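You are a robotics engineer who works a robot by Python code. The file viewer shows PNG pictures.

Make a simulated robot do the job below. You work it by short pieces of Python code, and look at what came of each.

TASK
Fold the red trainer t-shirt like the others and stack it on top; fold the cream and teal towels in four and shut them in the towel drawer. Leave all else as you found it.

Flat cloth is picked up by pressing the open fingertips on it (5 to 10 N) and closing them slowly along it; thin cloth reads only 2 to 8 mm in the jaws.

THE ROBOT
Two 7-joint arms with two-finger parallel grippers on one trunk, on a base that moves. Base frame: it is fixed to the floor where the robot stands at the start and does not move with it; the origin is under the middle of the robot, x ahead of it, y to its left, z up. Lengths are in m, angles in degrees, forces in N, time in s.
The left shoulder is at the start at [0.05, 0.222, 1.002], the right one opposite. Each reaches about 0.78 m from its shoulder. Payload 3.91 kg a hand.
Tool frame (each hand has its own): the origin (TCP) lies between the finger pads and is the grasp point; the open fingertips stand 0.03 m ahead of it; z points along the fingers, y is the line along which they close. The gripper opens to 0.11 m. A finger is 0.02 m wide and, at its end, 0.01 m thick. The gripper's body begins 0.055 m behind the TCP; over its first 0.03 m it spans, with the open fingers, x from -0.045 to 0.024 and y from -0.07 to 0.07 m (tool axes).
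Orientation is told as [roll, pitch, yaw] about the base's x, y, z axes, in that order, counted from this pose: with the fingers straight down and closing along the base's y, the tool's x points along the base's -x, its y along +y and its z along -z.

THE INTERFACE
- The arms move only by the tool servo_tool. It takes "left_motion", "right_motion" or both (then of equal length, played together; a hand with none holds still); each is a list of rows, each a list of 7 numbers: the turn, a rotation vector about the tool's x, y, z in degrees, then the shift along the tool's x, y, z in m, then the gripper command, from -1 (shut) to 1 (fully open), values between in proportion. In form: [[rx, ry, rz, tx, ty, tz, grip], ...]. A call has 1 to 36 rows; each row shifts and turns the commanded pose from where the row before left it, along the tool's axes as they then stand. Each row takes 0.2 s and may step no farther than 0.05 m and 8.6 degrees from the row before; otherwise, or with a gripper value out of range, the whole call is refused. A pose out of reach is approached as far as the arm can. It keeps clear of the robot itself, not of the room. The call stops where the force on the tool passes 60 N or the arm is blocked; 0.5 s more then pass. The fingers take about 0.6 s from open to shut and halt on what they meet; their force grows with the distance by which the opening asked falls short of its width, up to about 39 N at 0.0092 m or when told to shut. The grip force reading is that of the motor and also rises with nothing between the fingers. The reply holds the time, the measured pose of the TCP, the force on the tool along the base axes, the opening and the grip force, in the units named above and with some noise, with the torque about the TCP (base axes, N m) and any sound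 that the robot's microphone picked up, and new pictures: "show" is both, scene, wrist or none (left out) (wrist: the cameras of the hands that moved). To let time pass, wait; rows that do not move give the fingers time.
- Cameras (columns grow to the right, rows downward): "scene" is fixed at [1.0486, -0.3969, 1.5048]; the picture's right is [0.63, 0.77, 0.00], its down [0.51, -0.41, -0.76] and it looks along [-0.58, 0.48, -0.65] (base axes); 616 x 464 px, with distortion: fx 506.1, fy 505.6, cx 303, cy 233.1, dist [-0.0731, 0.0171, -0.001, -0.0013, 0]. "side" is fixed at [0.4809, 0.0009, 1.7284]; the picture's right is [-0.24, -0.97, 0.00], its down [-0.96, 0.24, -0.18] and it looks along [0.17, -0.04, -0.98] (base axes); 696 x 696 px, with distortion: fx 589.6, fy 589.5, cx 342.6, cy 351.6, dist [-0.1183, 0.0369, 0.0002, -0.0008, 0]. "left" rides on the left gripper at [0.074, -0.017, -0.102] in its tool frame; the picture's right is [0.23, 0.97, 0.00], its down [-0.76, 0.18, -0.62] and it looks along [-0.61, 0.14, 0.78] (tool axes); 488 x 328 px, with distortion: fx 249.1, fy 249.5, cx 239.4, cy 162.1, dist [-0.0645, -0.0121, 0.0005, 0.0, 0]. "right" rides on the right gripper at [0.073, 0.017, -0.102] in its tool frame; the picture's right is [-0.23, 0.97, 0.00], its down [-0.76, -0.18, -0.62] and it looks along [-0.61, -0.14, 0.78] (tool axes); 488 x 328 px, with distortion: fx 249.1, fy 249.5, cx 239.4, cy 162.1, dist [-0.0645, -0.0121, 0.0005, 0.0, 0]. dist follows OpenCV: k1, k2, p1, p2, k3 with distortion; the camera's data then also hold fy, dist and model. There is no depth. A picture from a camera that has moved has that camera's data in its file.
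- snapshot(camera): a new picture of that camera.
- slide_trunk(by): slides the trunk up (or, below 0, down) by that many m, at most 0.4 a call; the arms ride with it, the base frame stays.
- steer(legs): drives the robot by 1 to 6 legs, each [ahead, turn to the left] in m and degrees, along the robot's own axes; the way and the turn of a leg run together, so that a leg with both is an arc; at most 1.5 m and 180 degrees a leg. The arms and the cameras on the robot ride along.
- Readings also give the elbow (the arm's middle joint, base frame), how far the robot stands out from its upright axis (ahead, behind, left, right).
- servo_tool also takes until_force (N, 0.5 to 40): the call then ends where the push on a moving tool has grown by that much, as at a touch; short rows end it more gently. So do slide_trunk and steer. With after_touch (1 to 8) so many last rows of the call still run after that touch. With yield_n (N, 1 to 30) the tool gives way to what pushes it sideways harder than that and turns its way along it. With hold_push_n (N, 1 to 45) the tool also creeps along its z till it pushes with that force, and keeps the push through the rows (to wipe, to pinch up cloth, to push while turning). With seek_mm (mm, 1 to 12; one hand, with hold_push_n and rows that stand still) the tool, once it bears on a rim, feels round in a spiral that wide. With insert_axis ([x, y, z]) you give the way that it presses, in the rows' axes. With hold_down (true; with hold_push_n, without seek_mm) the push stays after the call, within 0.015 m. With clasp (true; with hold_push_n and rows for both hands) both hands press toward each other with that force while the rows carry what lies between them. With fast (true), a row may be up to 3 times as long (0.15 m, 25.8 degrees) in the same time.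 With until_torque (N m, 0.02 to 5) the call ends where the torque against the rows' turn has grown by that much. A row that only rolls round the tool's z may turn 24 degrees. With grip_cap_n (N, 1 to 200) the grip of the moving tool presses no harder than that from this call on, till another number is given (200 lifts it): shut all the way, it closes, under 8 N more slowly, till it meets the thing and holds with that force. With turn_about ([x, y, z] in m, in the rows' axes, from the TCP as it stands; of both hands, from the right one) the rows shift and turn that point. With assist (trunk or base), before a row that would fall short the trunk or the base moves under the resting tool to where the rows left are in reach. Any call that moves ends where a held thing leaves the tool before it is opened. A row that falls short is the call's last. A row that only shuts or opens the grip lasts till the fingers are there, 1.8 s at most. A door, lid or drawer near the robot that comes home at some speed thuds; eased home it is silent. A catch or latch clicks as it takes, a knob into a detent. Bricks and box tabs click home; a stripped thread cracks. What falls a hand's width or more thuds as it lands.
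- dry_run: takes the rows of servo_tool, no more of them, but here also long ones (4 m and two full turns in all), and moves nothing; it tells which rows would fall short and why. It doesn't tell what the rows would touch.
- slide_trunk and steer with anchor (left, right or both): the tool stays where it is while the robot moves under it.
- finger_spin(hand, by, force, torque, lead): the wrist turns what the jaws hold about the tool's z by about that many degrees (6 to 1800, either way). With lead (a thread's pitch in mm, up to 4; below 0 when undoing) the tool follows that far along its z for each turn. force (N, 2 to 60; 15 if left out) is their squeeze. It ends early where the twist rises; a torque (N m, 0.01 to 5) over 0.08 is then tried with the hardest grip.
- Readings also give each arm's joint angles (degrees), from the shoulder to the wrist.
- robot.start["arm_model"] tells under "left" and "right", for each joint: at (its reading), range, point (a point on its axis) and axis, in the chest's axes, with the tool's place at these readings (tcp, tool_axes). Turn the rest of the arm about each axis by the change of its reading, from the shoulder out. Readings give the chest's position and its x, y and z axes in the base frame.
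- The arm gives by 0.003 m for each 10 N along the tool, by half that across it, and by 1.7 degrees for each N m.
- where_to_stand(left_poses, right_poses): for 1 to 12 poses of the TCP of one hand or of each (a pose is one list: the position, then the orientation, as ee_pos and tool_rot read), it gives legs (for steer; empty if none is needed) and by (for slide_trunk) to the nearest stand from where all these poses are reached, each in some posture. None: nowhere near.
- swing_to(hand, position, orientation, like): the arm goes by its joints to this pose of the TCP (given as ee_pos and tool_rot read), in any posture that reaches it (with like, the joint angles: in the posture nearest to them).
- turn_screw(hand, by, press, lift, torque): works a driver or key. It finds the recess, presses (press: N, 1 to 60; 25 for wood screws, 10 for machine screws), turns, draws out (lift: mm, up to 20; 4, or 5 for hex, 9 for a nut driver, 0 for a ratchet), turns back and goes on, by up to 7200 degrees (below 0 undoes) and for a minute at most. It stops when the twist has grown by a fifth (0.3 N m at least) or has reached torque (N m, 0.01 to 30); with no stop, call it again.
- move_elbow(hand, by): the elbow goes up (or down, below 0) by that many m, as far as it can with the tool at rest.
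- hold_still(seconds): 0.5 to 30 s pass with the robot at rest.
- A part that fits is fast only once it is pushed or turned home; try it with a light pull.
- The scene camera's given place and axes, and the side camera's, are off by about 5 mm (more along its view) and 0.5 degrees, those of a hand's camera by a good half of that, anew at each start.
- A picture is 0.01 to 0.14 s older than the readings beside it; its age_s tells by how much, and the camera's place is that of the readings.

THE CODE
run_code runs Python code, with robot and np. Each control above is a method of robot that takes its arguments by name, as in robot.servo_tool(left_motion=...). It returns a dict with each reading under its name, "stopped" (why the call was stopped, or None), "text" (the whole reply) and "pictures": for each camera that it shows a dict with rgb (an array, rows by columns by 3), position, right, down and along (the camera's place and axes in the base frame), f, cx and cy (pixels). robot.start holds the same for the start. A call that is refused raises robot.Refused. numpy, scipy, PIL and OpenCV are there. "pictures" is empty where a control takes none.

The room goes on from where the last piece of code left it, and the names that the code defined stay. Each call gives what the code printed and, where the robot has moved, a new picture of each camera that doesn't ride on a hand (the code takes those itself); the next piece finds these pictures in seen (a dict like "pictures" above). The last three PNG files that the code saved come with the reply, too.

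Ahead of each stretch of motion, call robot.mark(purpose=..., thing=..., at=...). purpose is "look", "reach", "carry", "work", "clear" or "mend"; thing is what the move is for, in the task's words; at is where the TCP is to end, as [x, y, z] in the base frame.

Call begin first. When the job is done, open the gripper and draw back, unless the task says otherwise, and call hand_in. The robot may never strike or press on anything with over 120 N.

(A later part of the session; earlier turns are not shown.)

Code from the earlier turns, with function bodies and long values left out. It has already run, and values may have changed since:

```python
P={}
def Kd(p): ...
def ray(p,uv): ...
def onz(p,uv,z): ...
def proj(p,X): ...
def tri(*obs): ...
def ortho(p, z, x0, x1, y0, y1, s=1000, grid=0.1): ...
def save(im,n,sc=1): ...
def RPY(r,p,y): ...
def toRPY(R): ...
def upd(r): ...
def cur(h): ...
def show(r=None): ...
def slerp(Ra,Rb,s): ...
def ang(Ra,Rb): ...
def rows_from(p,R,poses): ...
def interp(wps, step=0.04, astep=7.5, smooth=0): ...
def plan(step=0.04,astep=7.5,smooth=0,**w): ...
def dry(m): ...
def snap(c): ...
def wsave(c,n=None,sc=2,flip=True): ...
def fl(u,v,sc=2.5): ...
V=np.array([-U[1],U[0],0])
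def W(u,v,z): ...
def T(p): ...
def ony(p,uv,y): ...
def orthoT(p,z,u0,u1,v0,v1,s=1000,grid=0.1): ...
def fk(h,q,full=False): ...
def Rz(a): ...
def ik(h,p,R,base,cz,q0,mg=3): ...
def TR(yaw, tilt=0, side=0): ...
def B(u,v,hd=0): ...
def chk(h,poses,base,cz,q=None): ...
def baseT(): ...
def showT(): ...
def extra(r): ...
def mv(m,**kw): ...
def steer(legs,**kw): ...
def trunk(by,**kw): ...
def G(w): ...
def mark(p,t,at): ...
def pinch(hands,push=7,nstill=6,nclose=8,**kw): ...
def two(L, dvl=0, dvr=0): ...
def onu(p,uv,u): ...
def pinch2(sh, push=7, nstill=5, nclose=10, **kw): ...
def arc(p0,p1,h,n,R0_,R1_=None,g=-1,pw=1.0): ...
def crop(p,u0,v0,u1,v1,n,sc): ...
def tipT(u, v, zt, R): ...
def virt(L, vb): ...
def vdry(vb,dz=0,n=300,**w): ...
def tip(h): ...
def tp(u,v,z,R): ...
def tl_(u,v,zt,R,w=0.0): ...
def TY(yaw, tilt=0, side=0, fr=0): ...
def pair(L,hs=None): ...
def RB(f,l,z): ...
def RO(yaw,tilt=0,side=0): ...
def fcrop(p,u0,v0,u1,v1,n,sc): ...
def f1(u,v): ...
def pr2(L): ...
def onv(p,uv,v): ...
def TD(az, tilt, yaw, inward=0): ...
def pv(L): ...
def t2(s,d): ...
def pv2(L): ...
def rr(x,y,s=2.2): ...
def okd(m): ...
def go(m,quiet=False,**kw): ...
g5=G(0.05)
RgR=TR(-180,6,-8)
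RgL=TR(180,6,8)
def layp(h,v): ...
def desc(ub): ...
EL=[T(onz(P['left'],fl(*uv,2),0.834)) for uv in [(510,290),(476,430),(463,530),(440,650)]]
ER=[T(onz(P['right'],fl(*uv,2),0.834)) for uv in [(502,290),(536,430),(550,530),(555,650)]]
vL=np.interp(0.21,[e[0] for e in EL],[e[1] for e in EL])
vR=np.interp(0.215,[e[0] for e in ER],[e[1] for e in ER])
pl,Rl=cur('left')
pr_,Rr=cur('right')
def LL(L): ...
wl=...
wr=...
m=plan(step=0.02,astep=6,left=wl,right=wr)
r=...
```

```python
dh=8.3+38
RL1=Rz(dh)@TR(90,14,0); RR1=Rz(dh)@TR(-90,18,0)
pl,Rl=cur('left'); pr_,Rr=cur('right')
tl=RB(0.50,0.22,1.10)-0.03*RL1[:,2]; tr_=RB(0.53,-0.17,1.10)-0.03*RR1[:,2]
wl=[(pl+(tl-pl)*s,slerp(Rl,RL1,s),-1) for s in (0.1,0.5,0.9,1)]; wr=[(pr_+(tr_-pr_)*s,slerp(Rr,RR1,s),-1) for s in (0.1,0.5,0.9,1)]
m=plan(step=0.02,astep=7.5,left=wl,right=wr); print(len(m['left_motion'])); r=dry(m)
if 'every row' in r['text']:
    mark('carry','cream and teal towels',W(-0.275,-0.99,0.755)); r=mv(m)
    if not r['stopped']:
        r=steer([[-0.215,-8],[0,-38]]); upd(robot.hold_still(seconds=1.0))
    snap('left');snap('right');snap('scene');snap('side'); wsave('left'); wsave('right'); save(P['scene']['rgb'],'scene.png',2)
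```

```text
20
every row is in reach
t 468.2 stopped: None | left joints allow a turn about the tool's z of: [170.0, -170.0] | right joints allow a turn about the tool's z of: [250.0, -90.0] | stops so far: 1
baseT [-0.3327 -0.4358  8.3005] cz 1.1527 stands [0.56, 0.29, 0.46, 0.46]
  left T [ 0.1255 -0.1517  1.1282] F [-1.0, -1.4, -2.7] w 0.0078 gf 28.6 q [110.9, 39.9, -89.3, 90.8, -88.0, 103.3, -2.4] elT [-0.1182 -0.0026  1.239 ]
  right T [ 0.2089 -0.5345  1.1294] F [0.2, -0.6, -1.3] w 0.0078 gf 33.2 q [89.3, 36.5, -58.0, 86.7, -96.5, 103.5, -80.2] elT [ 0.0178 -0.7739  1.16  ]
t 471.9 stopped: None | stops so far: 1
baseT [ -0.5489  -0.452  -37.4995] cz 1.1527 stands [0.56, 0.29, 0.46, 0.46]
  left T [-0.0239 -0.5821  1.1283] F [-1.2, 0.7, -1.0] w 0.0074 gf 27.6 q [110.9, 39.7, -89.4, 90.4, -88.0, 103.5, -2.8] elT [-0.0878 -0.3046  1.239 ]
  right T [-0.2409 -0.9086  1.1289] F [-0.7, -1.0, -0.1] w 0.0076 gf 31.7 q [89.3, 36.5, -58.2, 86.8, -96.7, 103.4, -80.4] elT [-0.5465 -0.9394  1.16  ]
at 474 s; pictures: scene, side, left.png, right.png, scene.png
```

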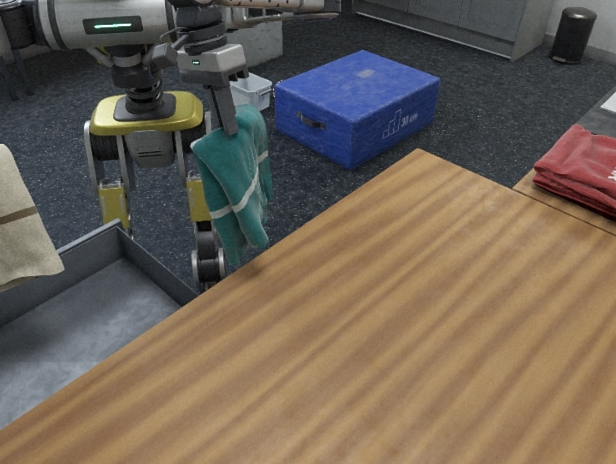

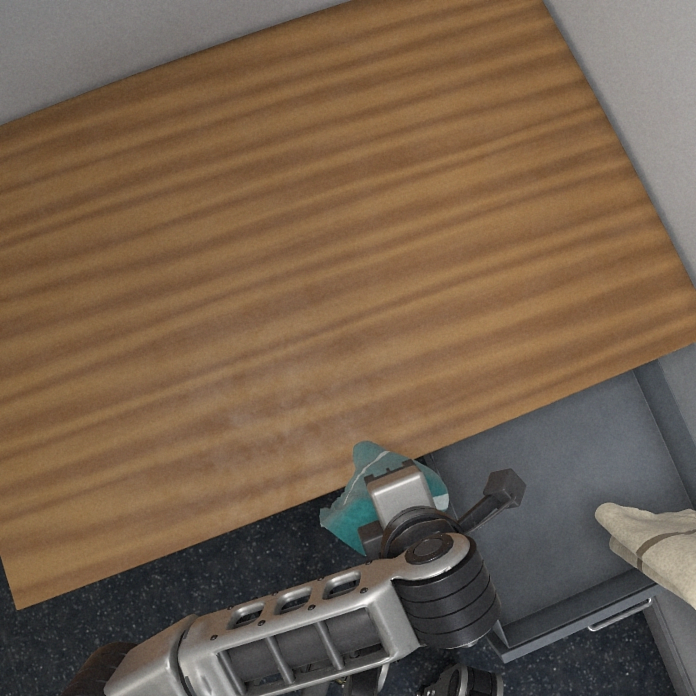

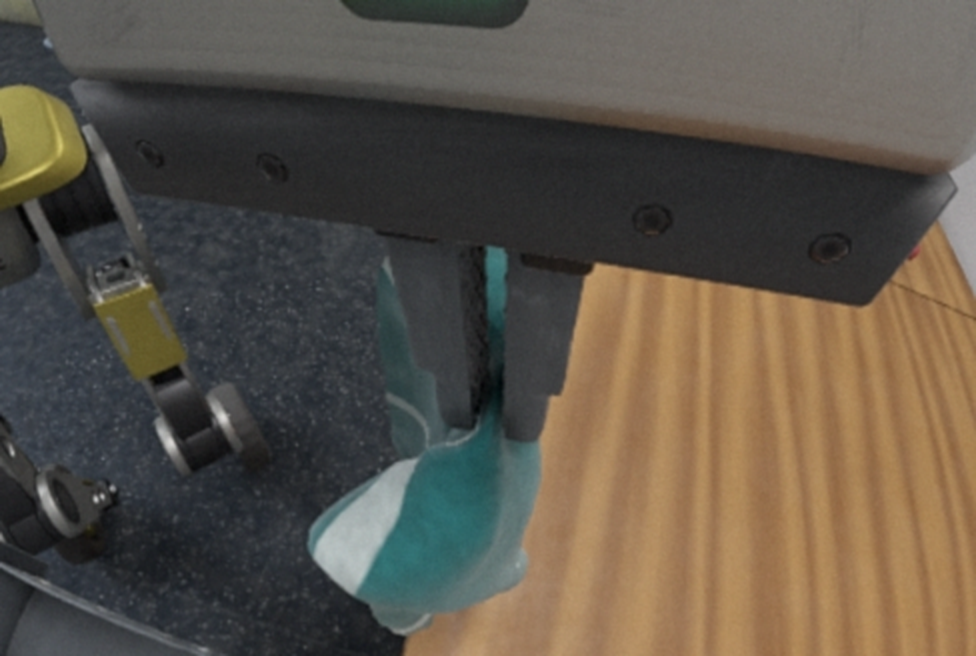

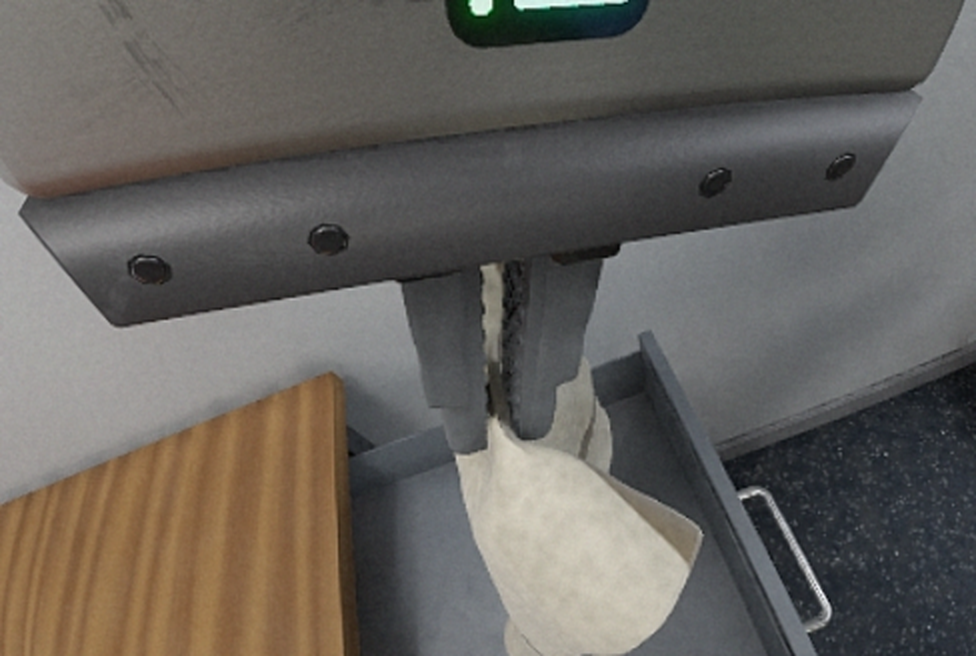

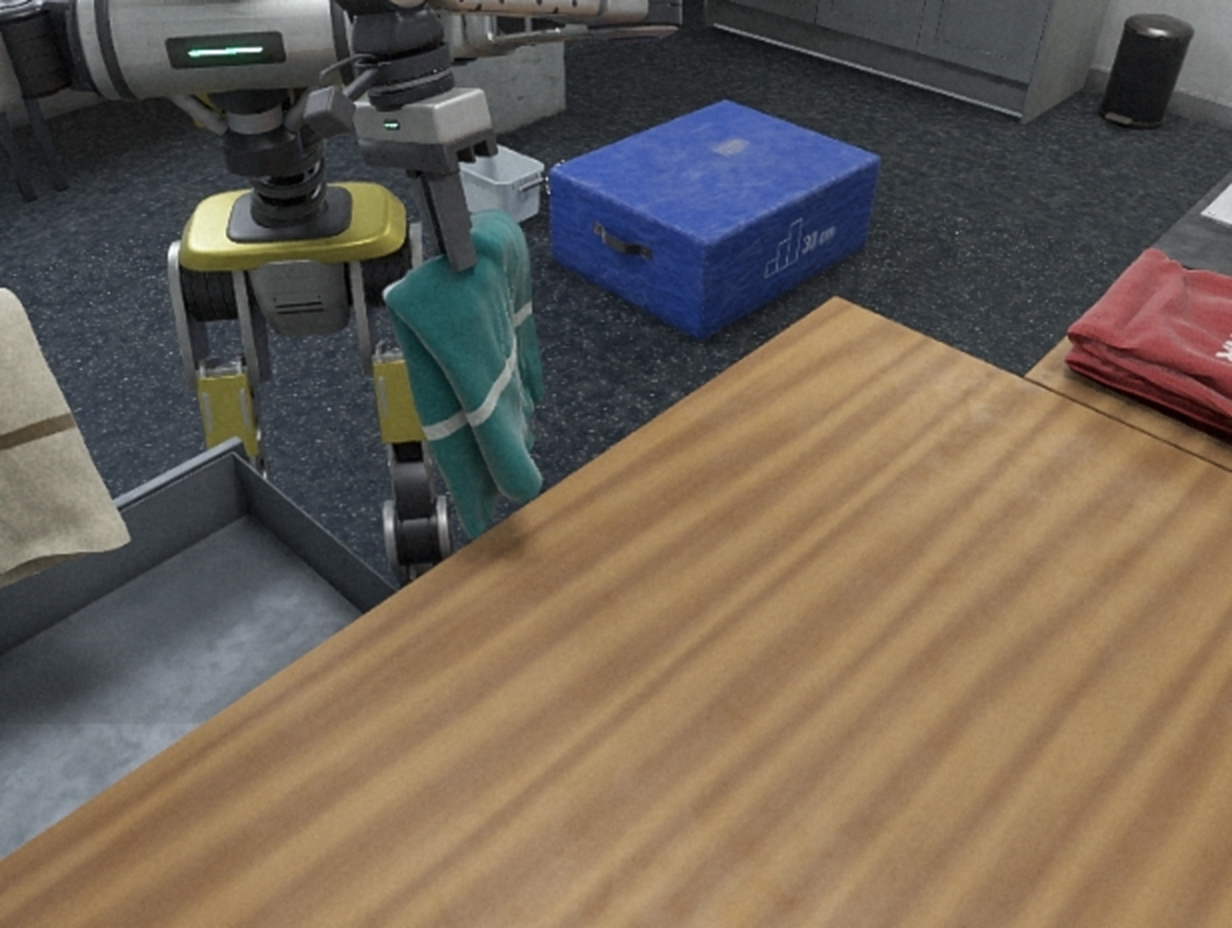

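```python
def layp(h,v,L,side=0):
    yw=90 if h=='left' else -90
    return [(tp(u,v,z,TR(yw,tl,side)),TR(yw,tl,side),-1) for u,z,tl in L]
LA=[(-0.13,1.06,26),(-0.065,0.99,34),(-0.02,0.935,38)]
LB=[(-0.06,0.918,35),(-0.11,0.90,30),(-0.17,0.86,24),(-0.235,0.795,15),(-0.29,0.73,6)]
for side in (0,-8):
    print('right',side,end=' '); dry(plan(step=0.04,right=layp('right',-0.99,LA+LB,side)))
    print('left',side,end=' '); dry(plan(step=0.04,left=layp('left',-0.797,[(-0.05,1.10,25)]+LA[1:]+LB,side)))
snap('right');snap('side');snap('scene');snap('left')
print([T(onz(P['right'],fl(*uv,2),0.785)) for uv in [(645,333),(720,480),(808,650)]],[T(onz(P['right'],fl(*uv,2),0.775)) for uv in [(640,352),(352,457),(440,427)]],[T(onz(P['right'],fl(*uv,2),0.69)) for uv in [(643,392),(355,492)]])
```

```text
right 0 right hand would fall short: row 9 (row 9: the arm is stretched; short by 0.012 m and 1.0 degrees; another posture of the arm reaches the last pose; with assist the robot looks for a place from which the rows are in reach)
left 0 every row is in reach
right -8 every row is in reach
left -8 every row is in reach
[array([-0.3403, -1.1114,  0.785 ]), array([-0.3406, -0.9499,  0.785 ]), array([-0.3444, -0.8163,  0.785 ])] [array([-0.3288, -1.0983,  0.775 ]), array([ 0.0033, -1.0984,  0.775 ]), array([-0.1037, -1.0965,  0.775 ])] [array([-0.3248, -1.0961,  0.69  ]), array([ 0.0504, -1.0985,  0.69  ])]
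at 477 s; pictures: scene, side
```

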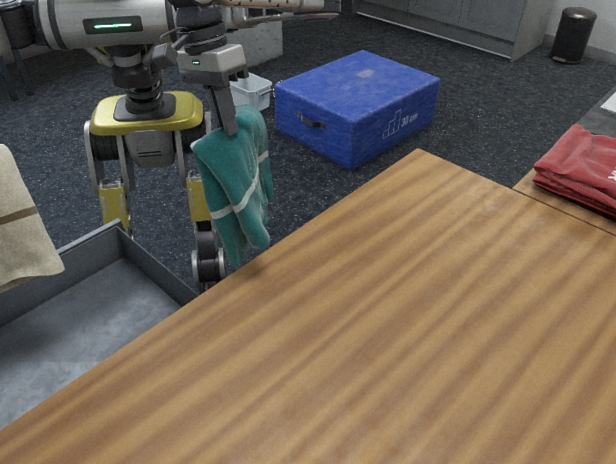

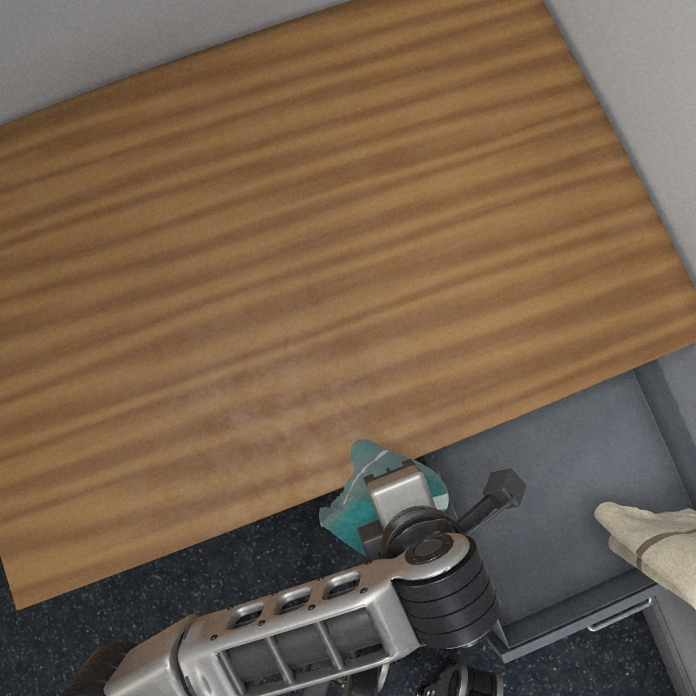

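```python
vC=-0.985
w=layp('right',vC,[(-0.14,1.065,26),(-0.075,1.00,33),(-0.045,0.96,37),(-0.025,0.945,38)],-3)
m=plan(step=0.02,astep=5,smooth=2,right=w); r=dry(m)
if 'every row' in r['text']:
    mark('carry','cream towel',W(-0.29,vC,0.76)); r=mv(m); upd(robot.hold_still(seconds=0.8))
    snap('right');snap('side');snap('scene'); wsave('right'); crop(P['side'],450,300,696,560,'d.png',4); crop(P['scene'],0,200,240,464,'c.png',4)
```

```text
every row is in reach
t 480.9 stopped: None | right joints allow a turn about the tool's z of: [290.0, -50.0] | stops so far: 1
baseT [ -0.549   -0.452  -37.4995] cz 1.1527 stands [0.75, 0.29, 0.46, 0.31]
  left T [-0.0244 -0.5831  1.1283] F [-3.3, 0.4, -0.6] w 0.0074 gf 27.3 q [110.9, 39.7, -89.4, 90.4, -87.9, 103.5, -2.8] elT [-0.0878 -0.3046  1.239 ]
  right T [-0.0436 -0.9833  0.9693] F [-0.2, -0.2, 0.5] w 0.0074 gf 31.7 q [80.8, 6.2, -60.5, 24.6, -106.2, 57.4, -117.0] elT [-0.4197 -0.8502  1.115 ]
at 482 s; pictures: scene, side, right.png, d.png, c.png
```

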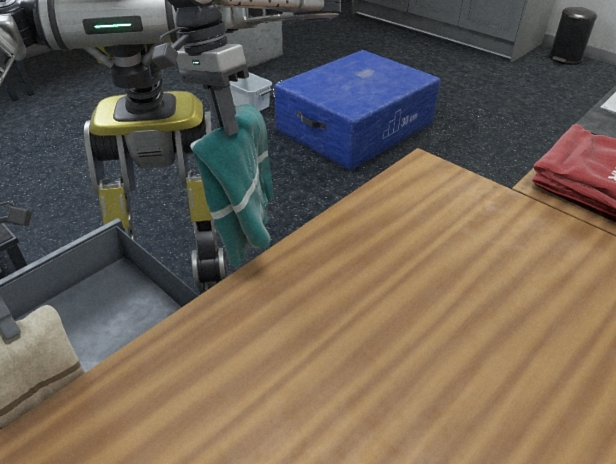

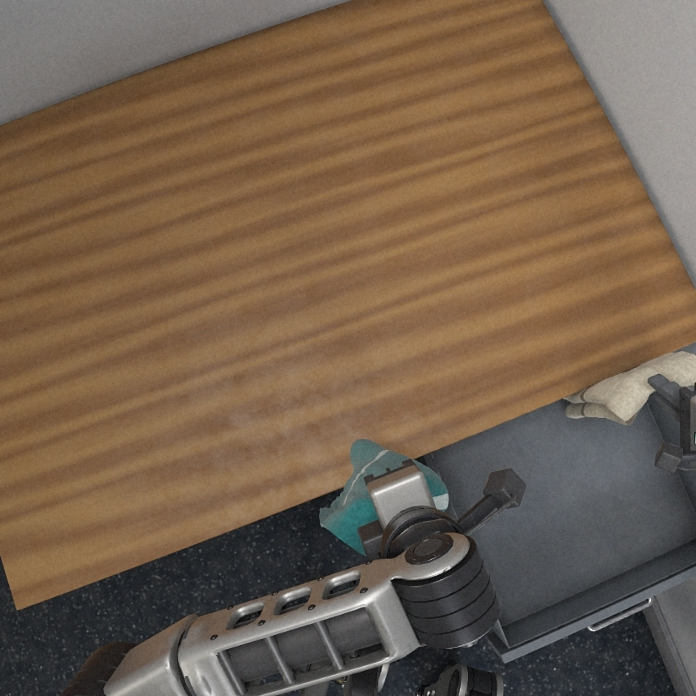

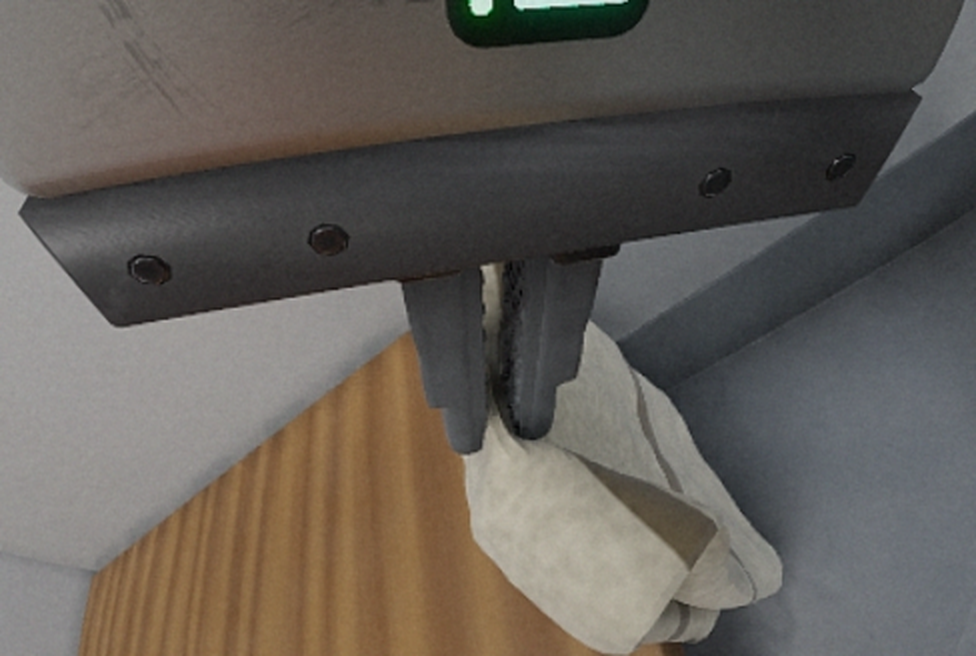

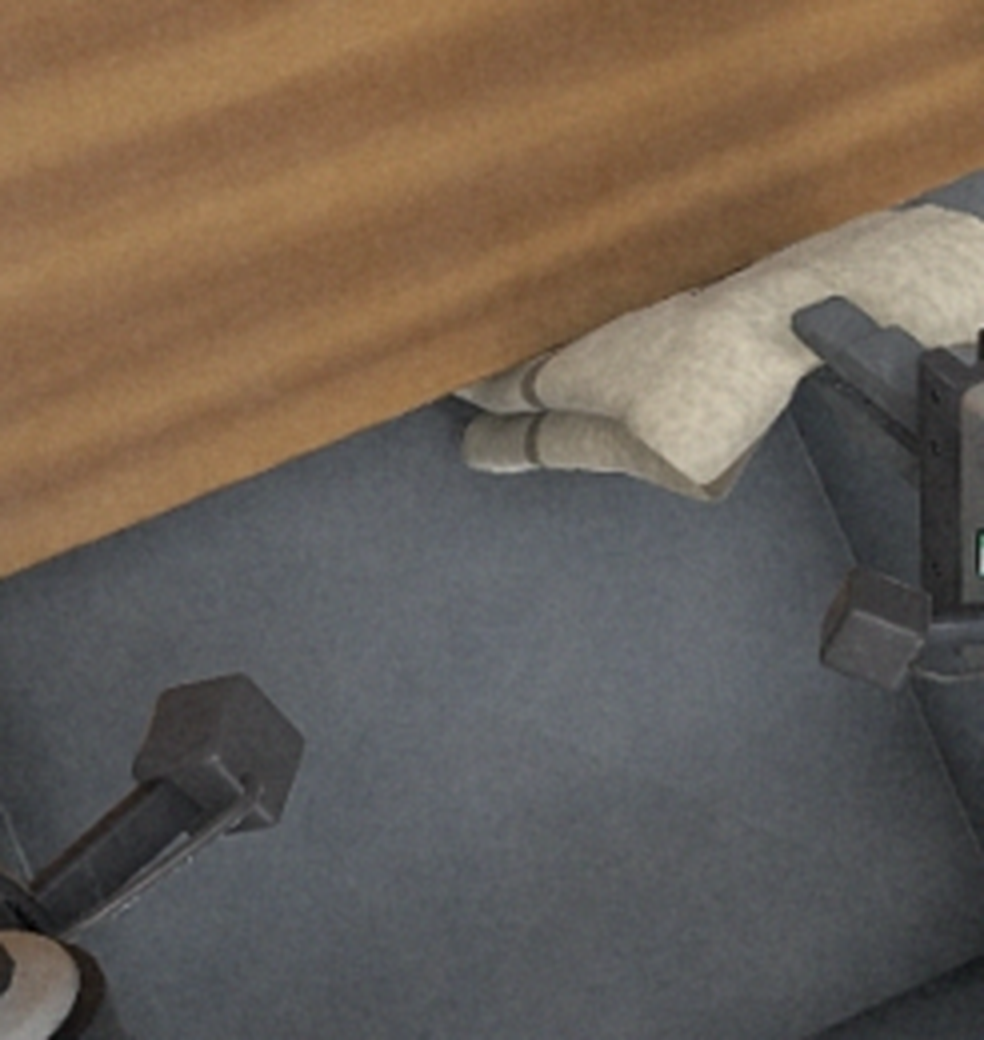

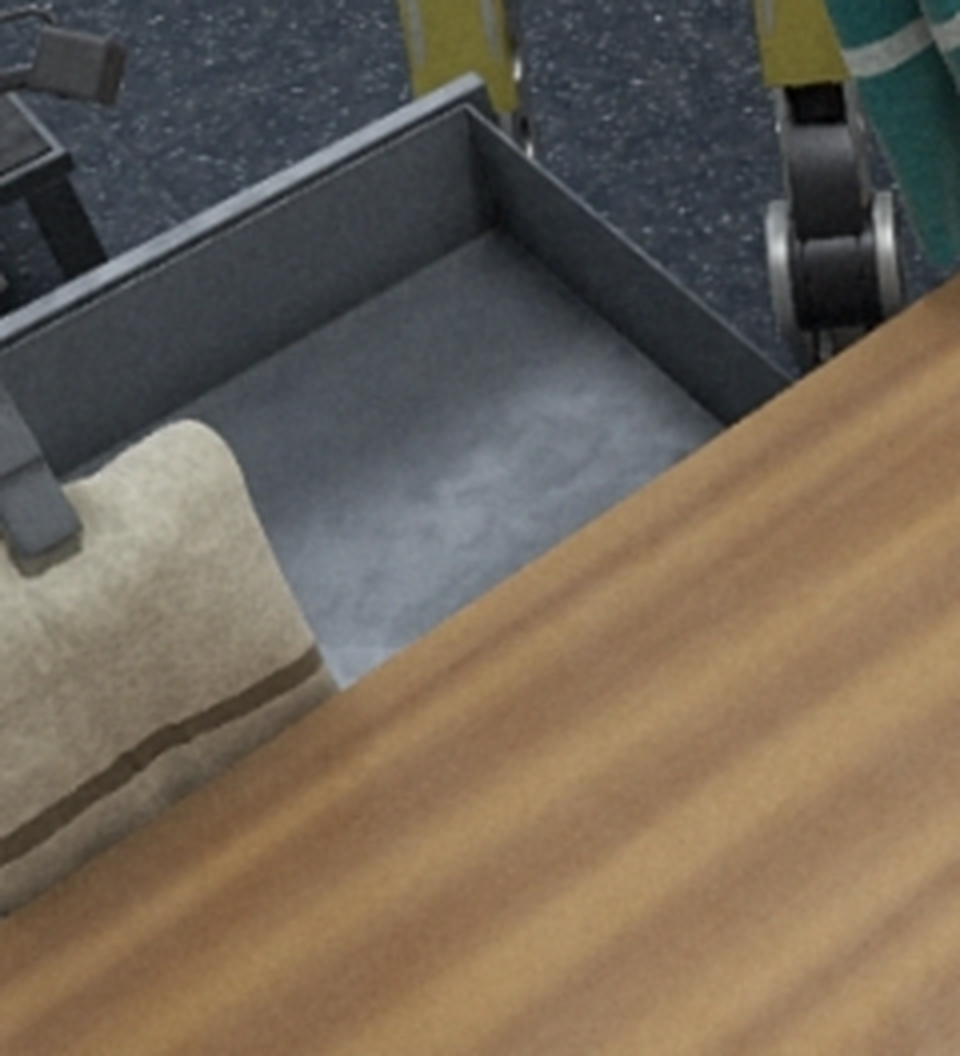

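```python
LB=[(-0.033,0.923,37),(-0.07,0.908,34),(-0.115,0.888,30),(-0.175,0.85,24),(-0.24,0.79,15),(-0.29,0.728,6)]
w=[(tp(u,vC,z,TR(-90,tl,sd)),TR(-90,tl,sd),-1) for (u,z,tl),sd in zip(LB,(-3,-2,-1,0,0,0))]
m=plan(step=0.018,astep=5,smooth=1,right=w); r=dry(m)
if 'every row' in r['text']:
    r=mv(m)
    snap('right');snap('side');snap('scene'); wsave('right'); save(orthoT(P['side'],0.70,-0.38,0.05,-1.15,-0.62,s=1800),'o.png'); crop(P['scene'],0,200,240,464,'c.png',4)
```

```text
every row is in reach
t 488.4 stopped: None | right joints allow a turn about the tool's z of: [300.0, -70.0] | stops so far: 1
baseT [ -0.549   -0.452  -37.4995] cz 1.1517 stands [0.58, 0.29, 0.46, 0.46]
  left T [-0.0244 -0.5829  1.1283] F [-2.7, -0.2, -1.4] w 0.0074 gf 27.9 q [111.0, 39.6, -89.3, 90.3, -87.9, 103.6, -2.9] elT [-0.0878 -0.3046  1.239 ]
  right T [-0.2915 -0.9865  0.759 ] F [1.0, 0.0, 0.9] w 0.007 gf 30.2 q [56.4, 38.0, -71.6, 66.9, -111.8, 71.2, -100.9] elT [-0.5812 -0.918   1.021 ]
at 488 s; pictures: scene, side, right.png, o.png, c.png
```

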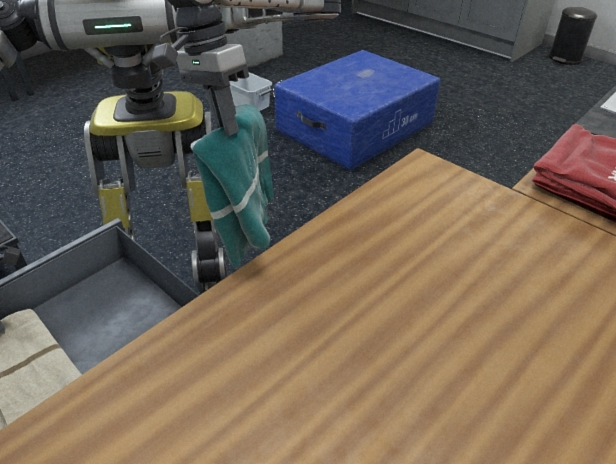

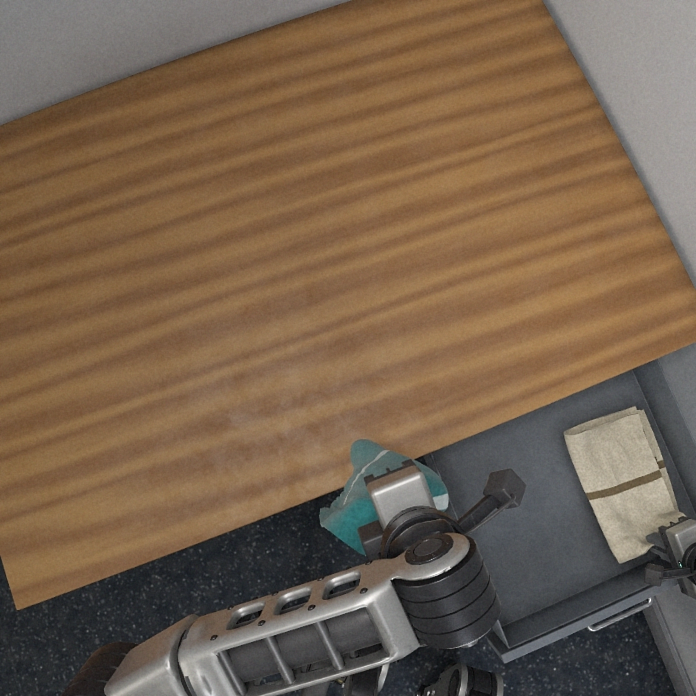

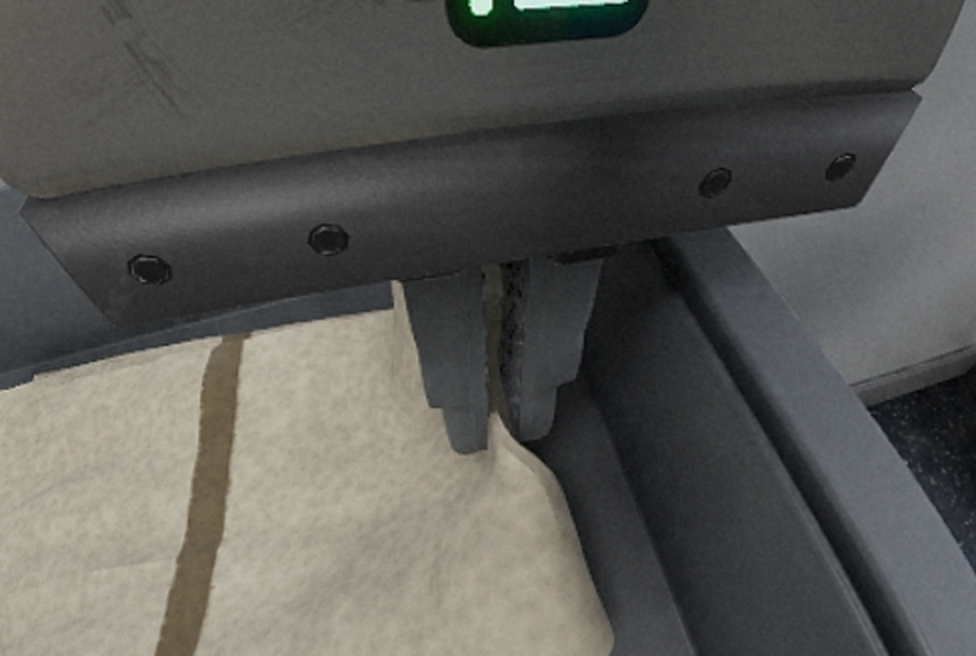

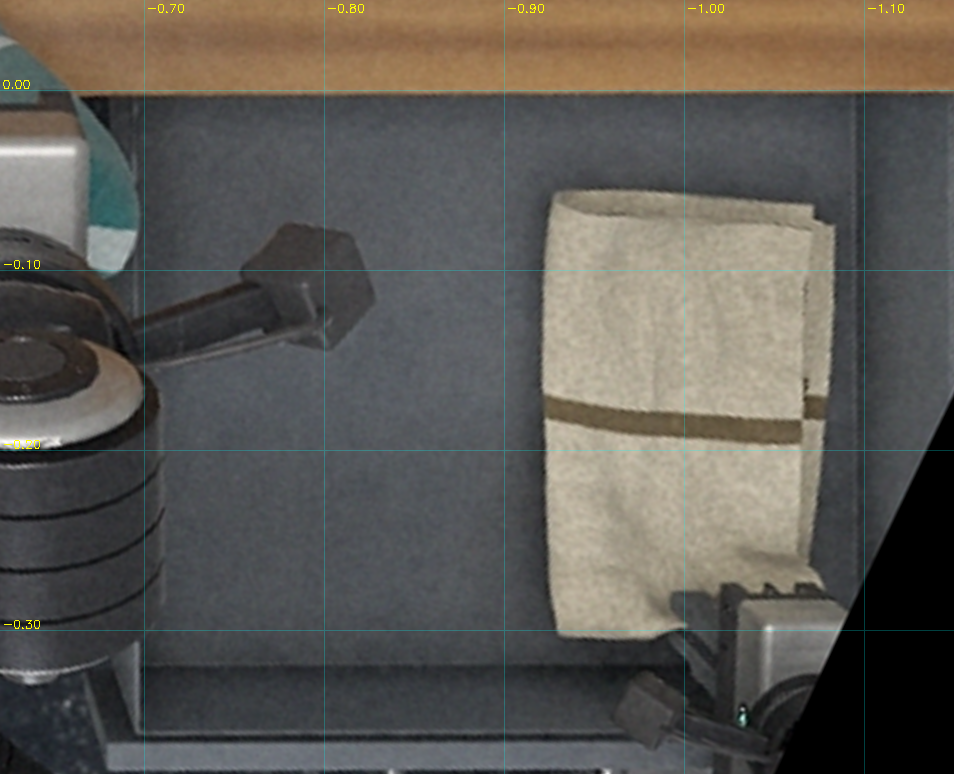

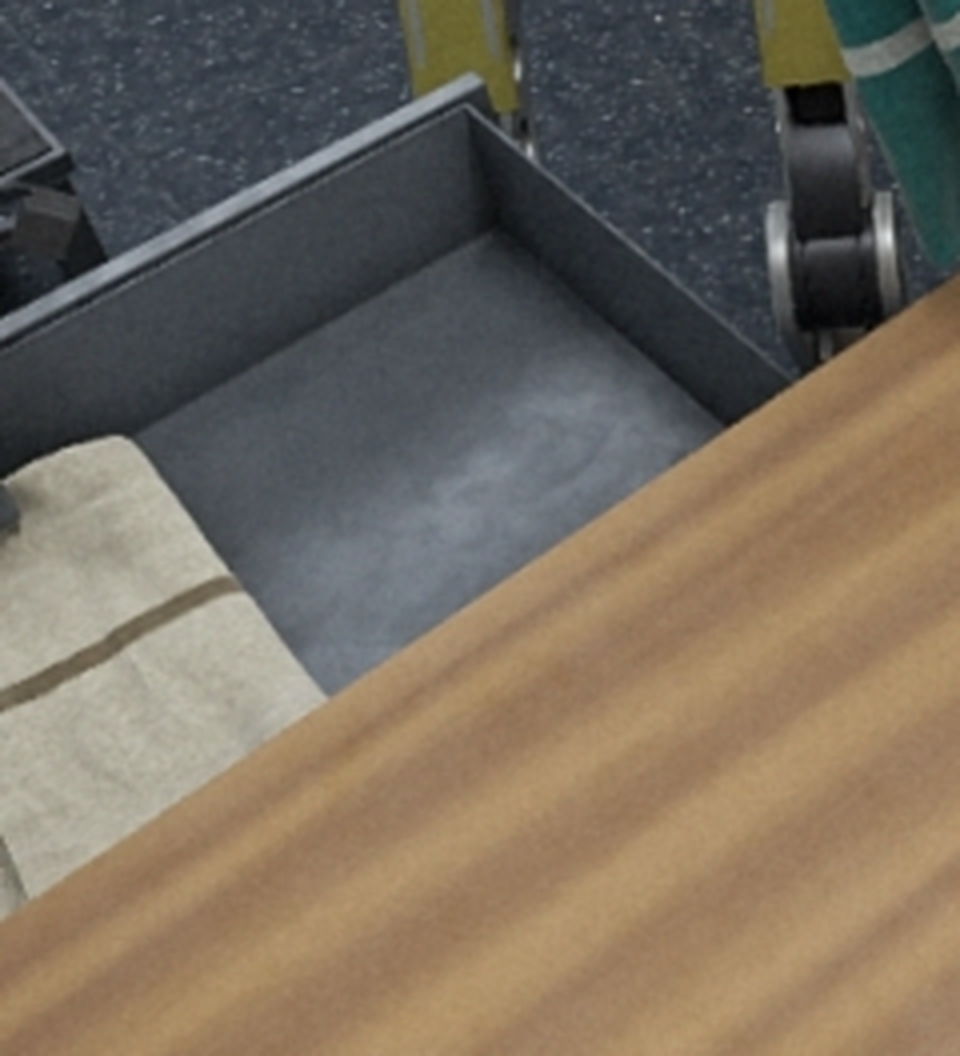

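```python
g=G(0.026); R0_=TR(-90,2,0); Rw=TR(-90,25,0)
w=[(tp(-0.286,vC,0.718,R0_),R0_,-1),(tp(-0.284,vC,0.718,R0_),R0_,g),(tp(-0.284,vC,0.72,R0_),R0_,g),(tp(-0.284,vC,0.76,R0_),R0_,g),(tp(-0.29,vC,0.83,R0_),R0_,g),(tp(-0.37,-1.0,0.85,TR(-90,12,-3)),TR(-90,12,-3),g),(tp(-0.41,-1.0,0.84,TR(-90,22,-3)),TR(-90,22,-3),g)]
m=plan(step=0.025,right=w); r=dry(m)
if 'every row' in r['text']:
    mark('clear','cream towel',w[-1][0]); r=mv(m)
    snap('side'); save(orthoT(P['side'],0.70,-0.38,0.05,-1.15,-0.62,s=1800),'o.png')
    vT=-0.795
    w=layp('left',vT,[(-0.07,1.10,24),(-0.085,1.05,28),(-0.07,0.995,33),(-0.045,0.96,37),(-0.025,0.945,38)],-3)
    w[0]=(tp(-0.06,-0.72,1.10,TR(90,22,-2)),TR(90,22,-2),-1)
    m=plan(step=0.02,astep=5,smooth=2,left=w); r=dry(m)
    if 'every row' in r['text']:
        mark('carry','teal towel',W(-0.29,vT,0.76)); r=mv(m); upd(robot.hold_still(seconds=0.8))
        snap('left');snap('side');snap('scene');snap('right'); wsave('left'); crop(P['scene'],0,160,260,464,'c.png',3.5)
```

```text
every row is in reach
t 491.7 stopped: None | right joints allow a turn about the tool's z of: [270.0, -70.0] | stops so far: 1
baseT [ -0.549   -0.452  -37.4995] cz 1.1517 stands [0.56, 0.29, 0.46, 0.57]
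  left T [-0.0243 -0.5828  1.1283] F [-3.7, 1.2, -0.6] w 0.0074 gf 27.3 q [111.0, 39.6, -89.3, 90.3, -87.9, 103.6, -2.9] elT [-0.0878 -0.3046  1.239 ]
  right T [-0.4217 -0.9972  0.8682] F [0.3, -0.4, -0.1] w 0.026 gf 0.0 q [48.9, 78.2, -64.5, 107.5, -101.5, 55.7, -99.5] elT [-0.7685 -0.9252  1.107 ]
every row is in reach
t 496.9 stopped: None | left joints allow a turn about the tool's z of: [190.0, -170.0] | stops so far: 1
baseT [ -0.549   -0.452  -37.4995] cz 1.1517 stands [0.64, 0.29, 0.29, 0.57]
  left T [-0.0429 -0.793   0.968 ] F [-4.4, 0.4, -0.2] w 0.0072 gf 27.3 q [95.1, -0.2, -106.9, 60.4, -115.5, 82.1, 14.0] elT [-0.1503 -0.5024  1.173 ]
  right T [-0.4217 -0.9978  0.8682] F [-0.2, -0.3, 0.5] w 0.026 gf 0.0 q [49.0, 78.1, -64.5, 107.4, -101.5, 56.0, -99.4] elT [-0.7685 -0.9252  1.106 ]
at 498 s; pictures: scene, side, o.png, left.png, c.png
```

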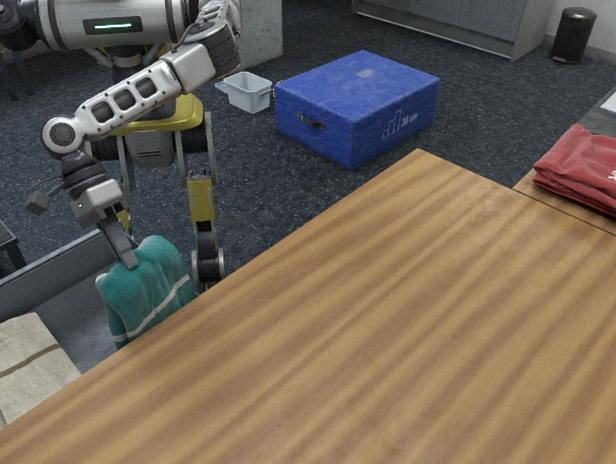

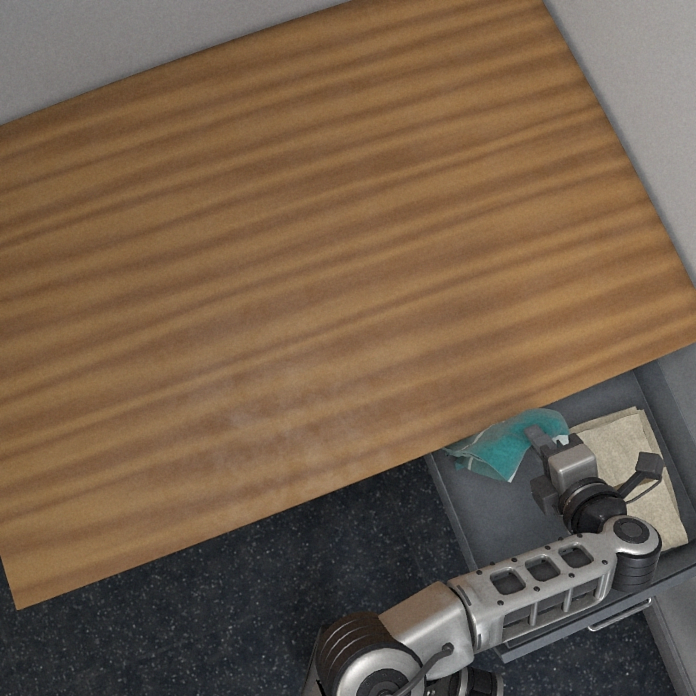

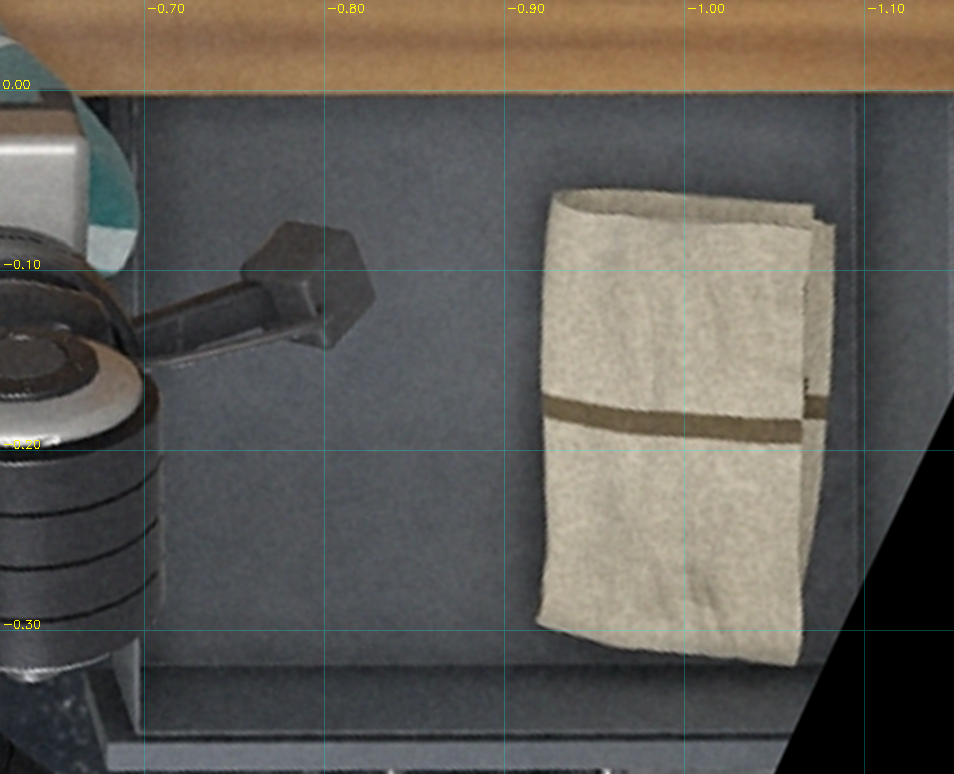

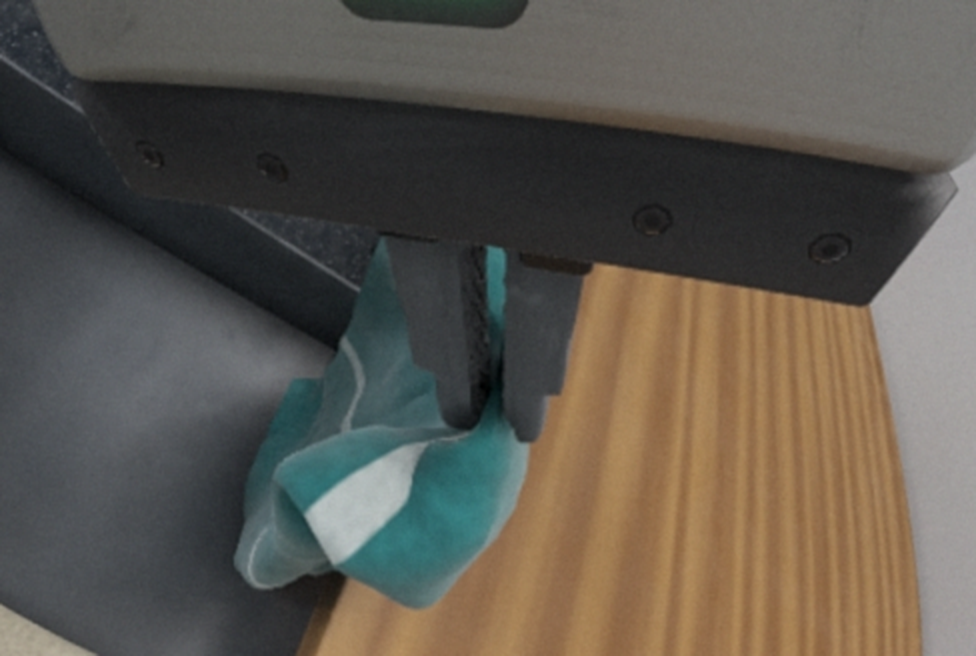

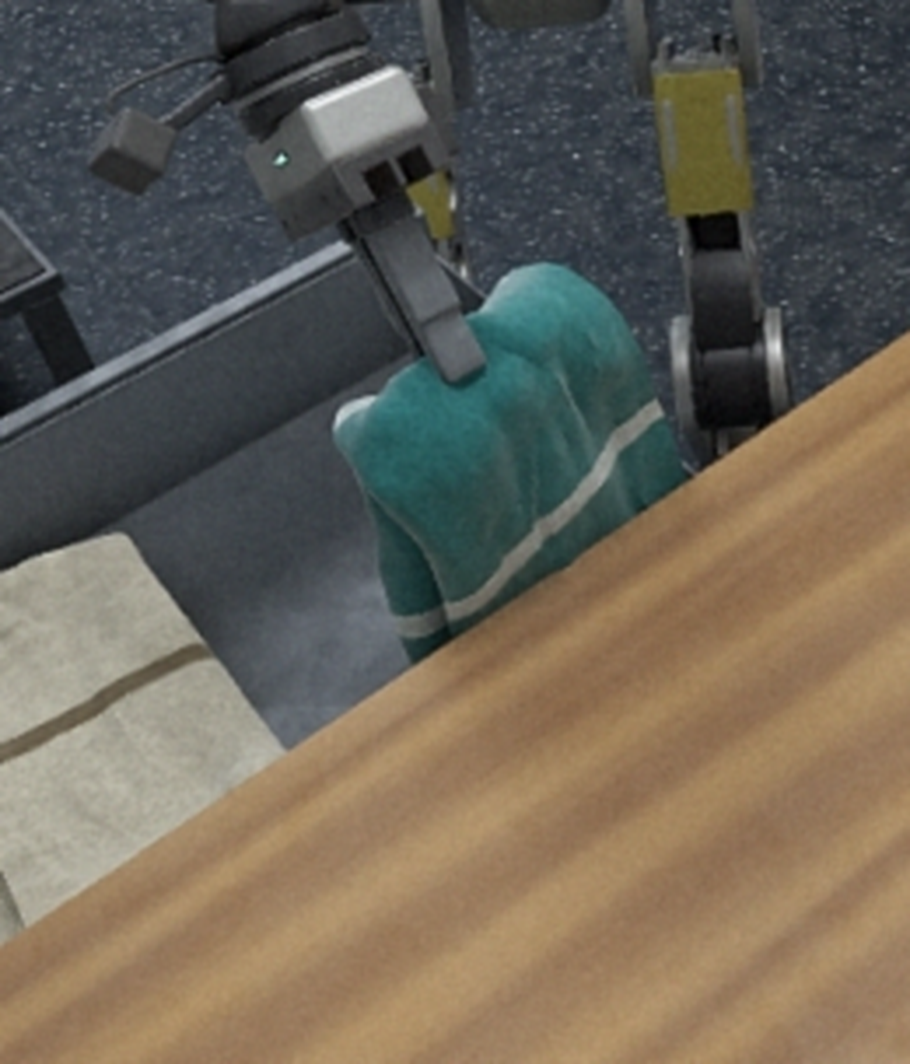

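```python
showT()
vT=-0.802
w=[(tp(u,vT,z,TR(90,tl,sd)),TR(90,tl,sd),-1) for (u,z,tl),sd in zip(LB,(-3,-2,-1,0,0,0))]
m=plan(step=0.018,astep=5,smooth=1,left=w); r=dry(m)
if 'every row' in r['text']:
    mark('carry','teal towel',w[-1][0]); r=mv(m)
    snap('left');snap('side');snap('scene'); wsave('left'); save(orthoT(P['side'],0.70,-0.38,0.05,-1.15,-0.62,s=1800),'o.png'); crop(P['scene'],0,200,240,464,'c.png',4)
```

```text
baseT [ -0.549   -0.452  -37.4995] cz 1.1517 stands [0.64, 0.29, 0.29, 0.57]
  left T [-0.0432 -0.7931  0.9686] F [-4.6, 0.5, -0.5] w 0.0072 gf 26.8 q [95.2, -0.1, -106.8, 60.5, -115.5, 82.1, 14.1] elT [-0.1503 -0.5024  1.173 ]
  right T [-0.4217 -0.9978  0.8682] F [-0.2, -0.2, 0.5] w 0.026 gf 0.0 q [49.0, 78.1, -64.5, 107.4, -101.5, 56.0, -99.4] elT [-0.7685 -0.9252  1.106 ]
every row is in reach
t 503.4 stopped: None | left joints allow a turn about the tool's z of: [190.0, -150.0] | stops so far: 1
baseT [ -0.549   -0.452  -37.4995] cz 1.1517 stands [0.49, 0.29, 0.29, 0.57]
  left T [-0.2929 -0.8014  0.7579] F [-2.5, 0.0, -0.4] w 0.007 gf 25.8 q [68.6, -15.8, -105.1, 54.1, -108.1, 73.4, 24.2] elT [-0.2279 -0.5433  1.044 ]
  right T [-0.4218 -0.9978  0.8682] F [-0.2, -0.4, 0.4] w 0.026 gf 0.1 q [49.0, 78.1, -64.5, 107.4, -101.5, 56.0, -99.4] elT [-0.7685 -0.9252  1.106 ]
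at 503 s; pictures: scene, side, left.png, o.png, c.png
```

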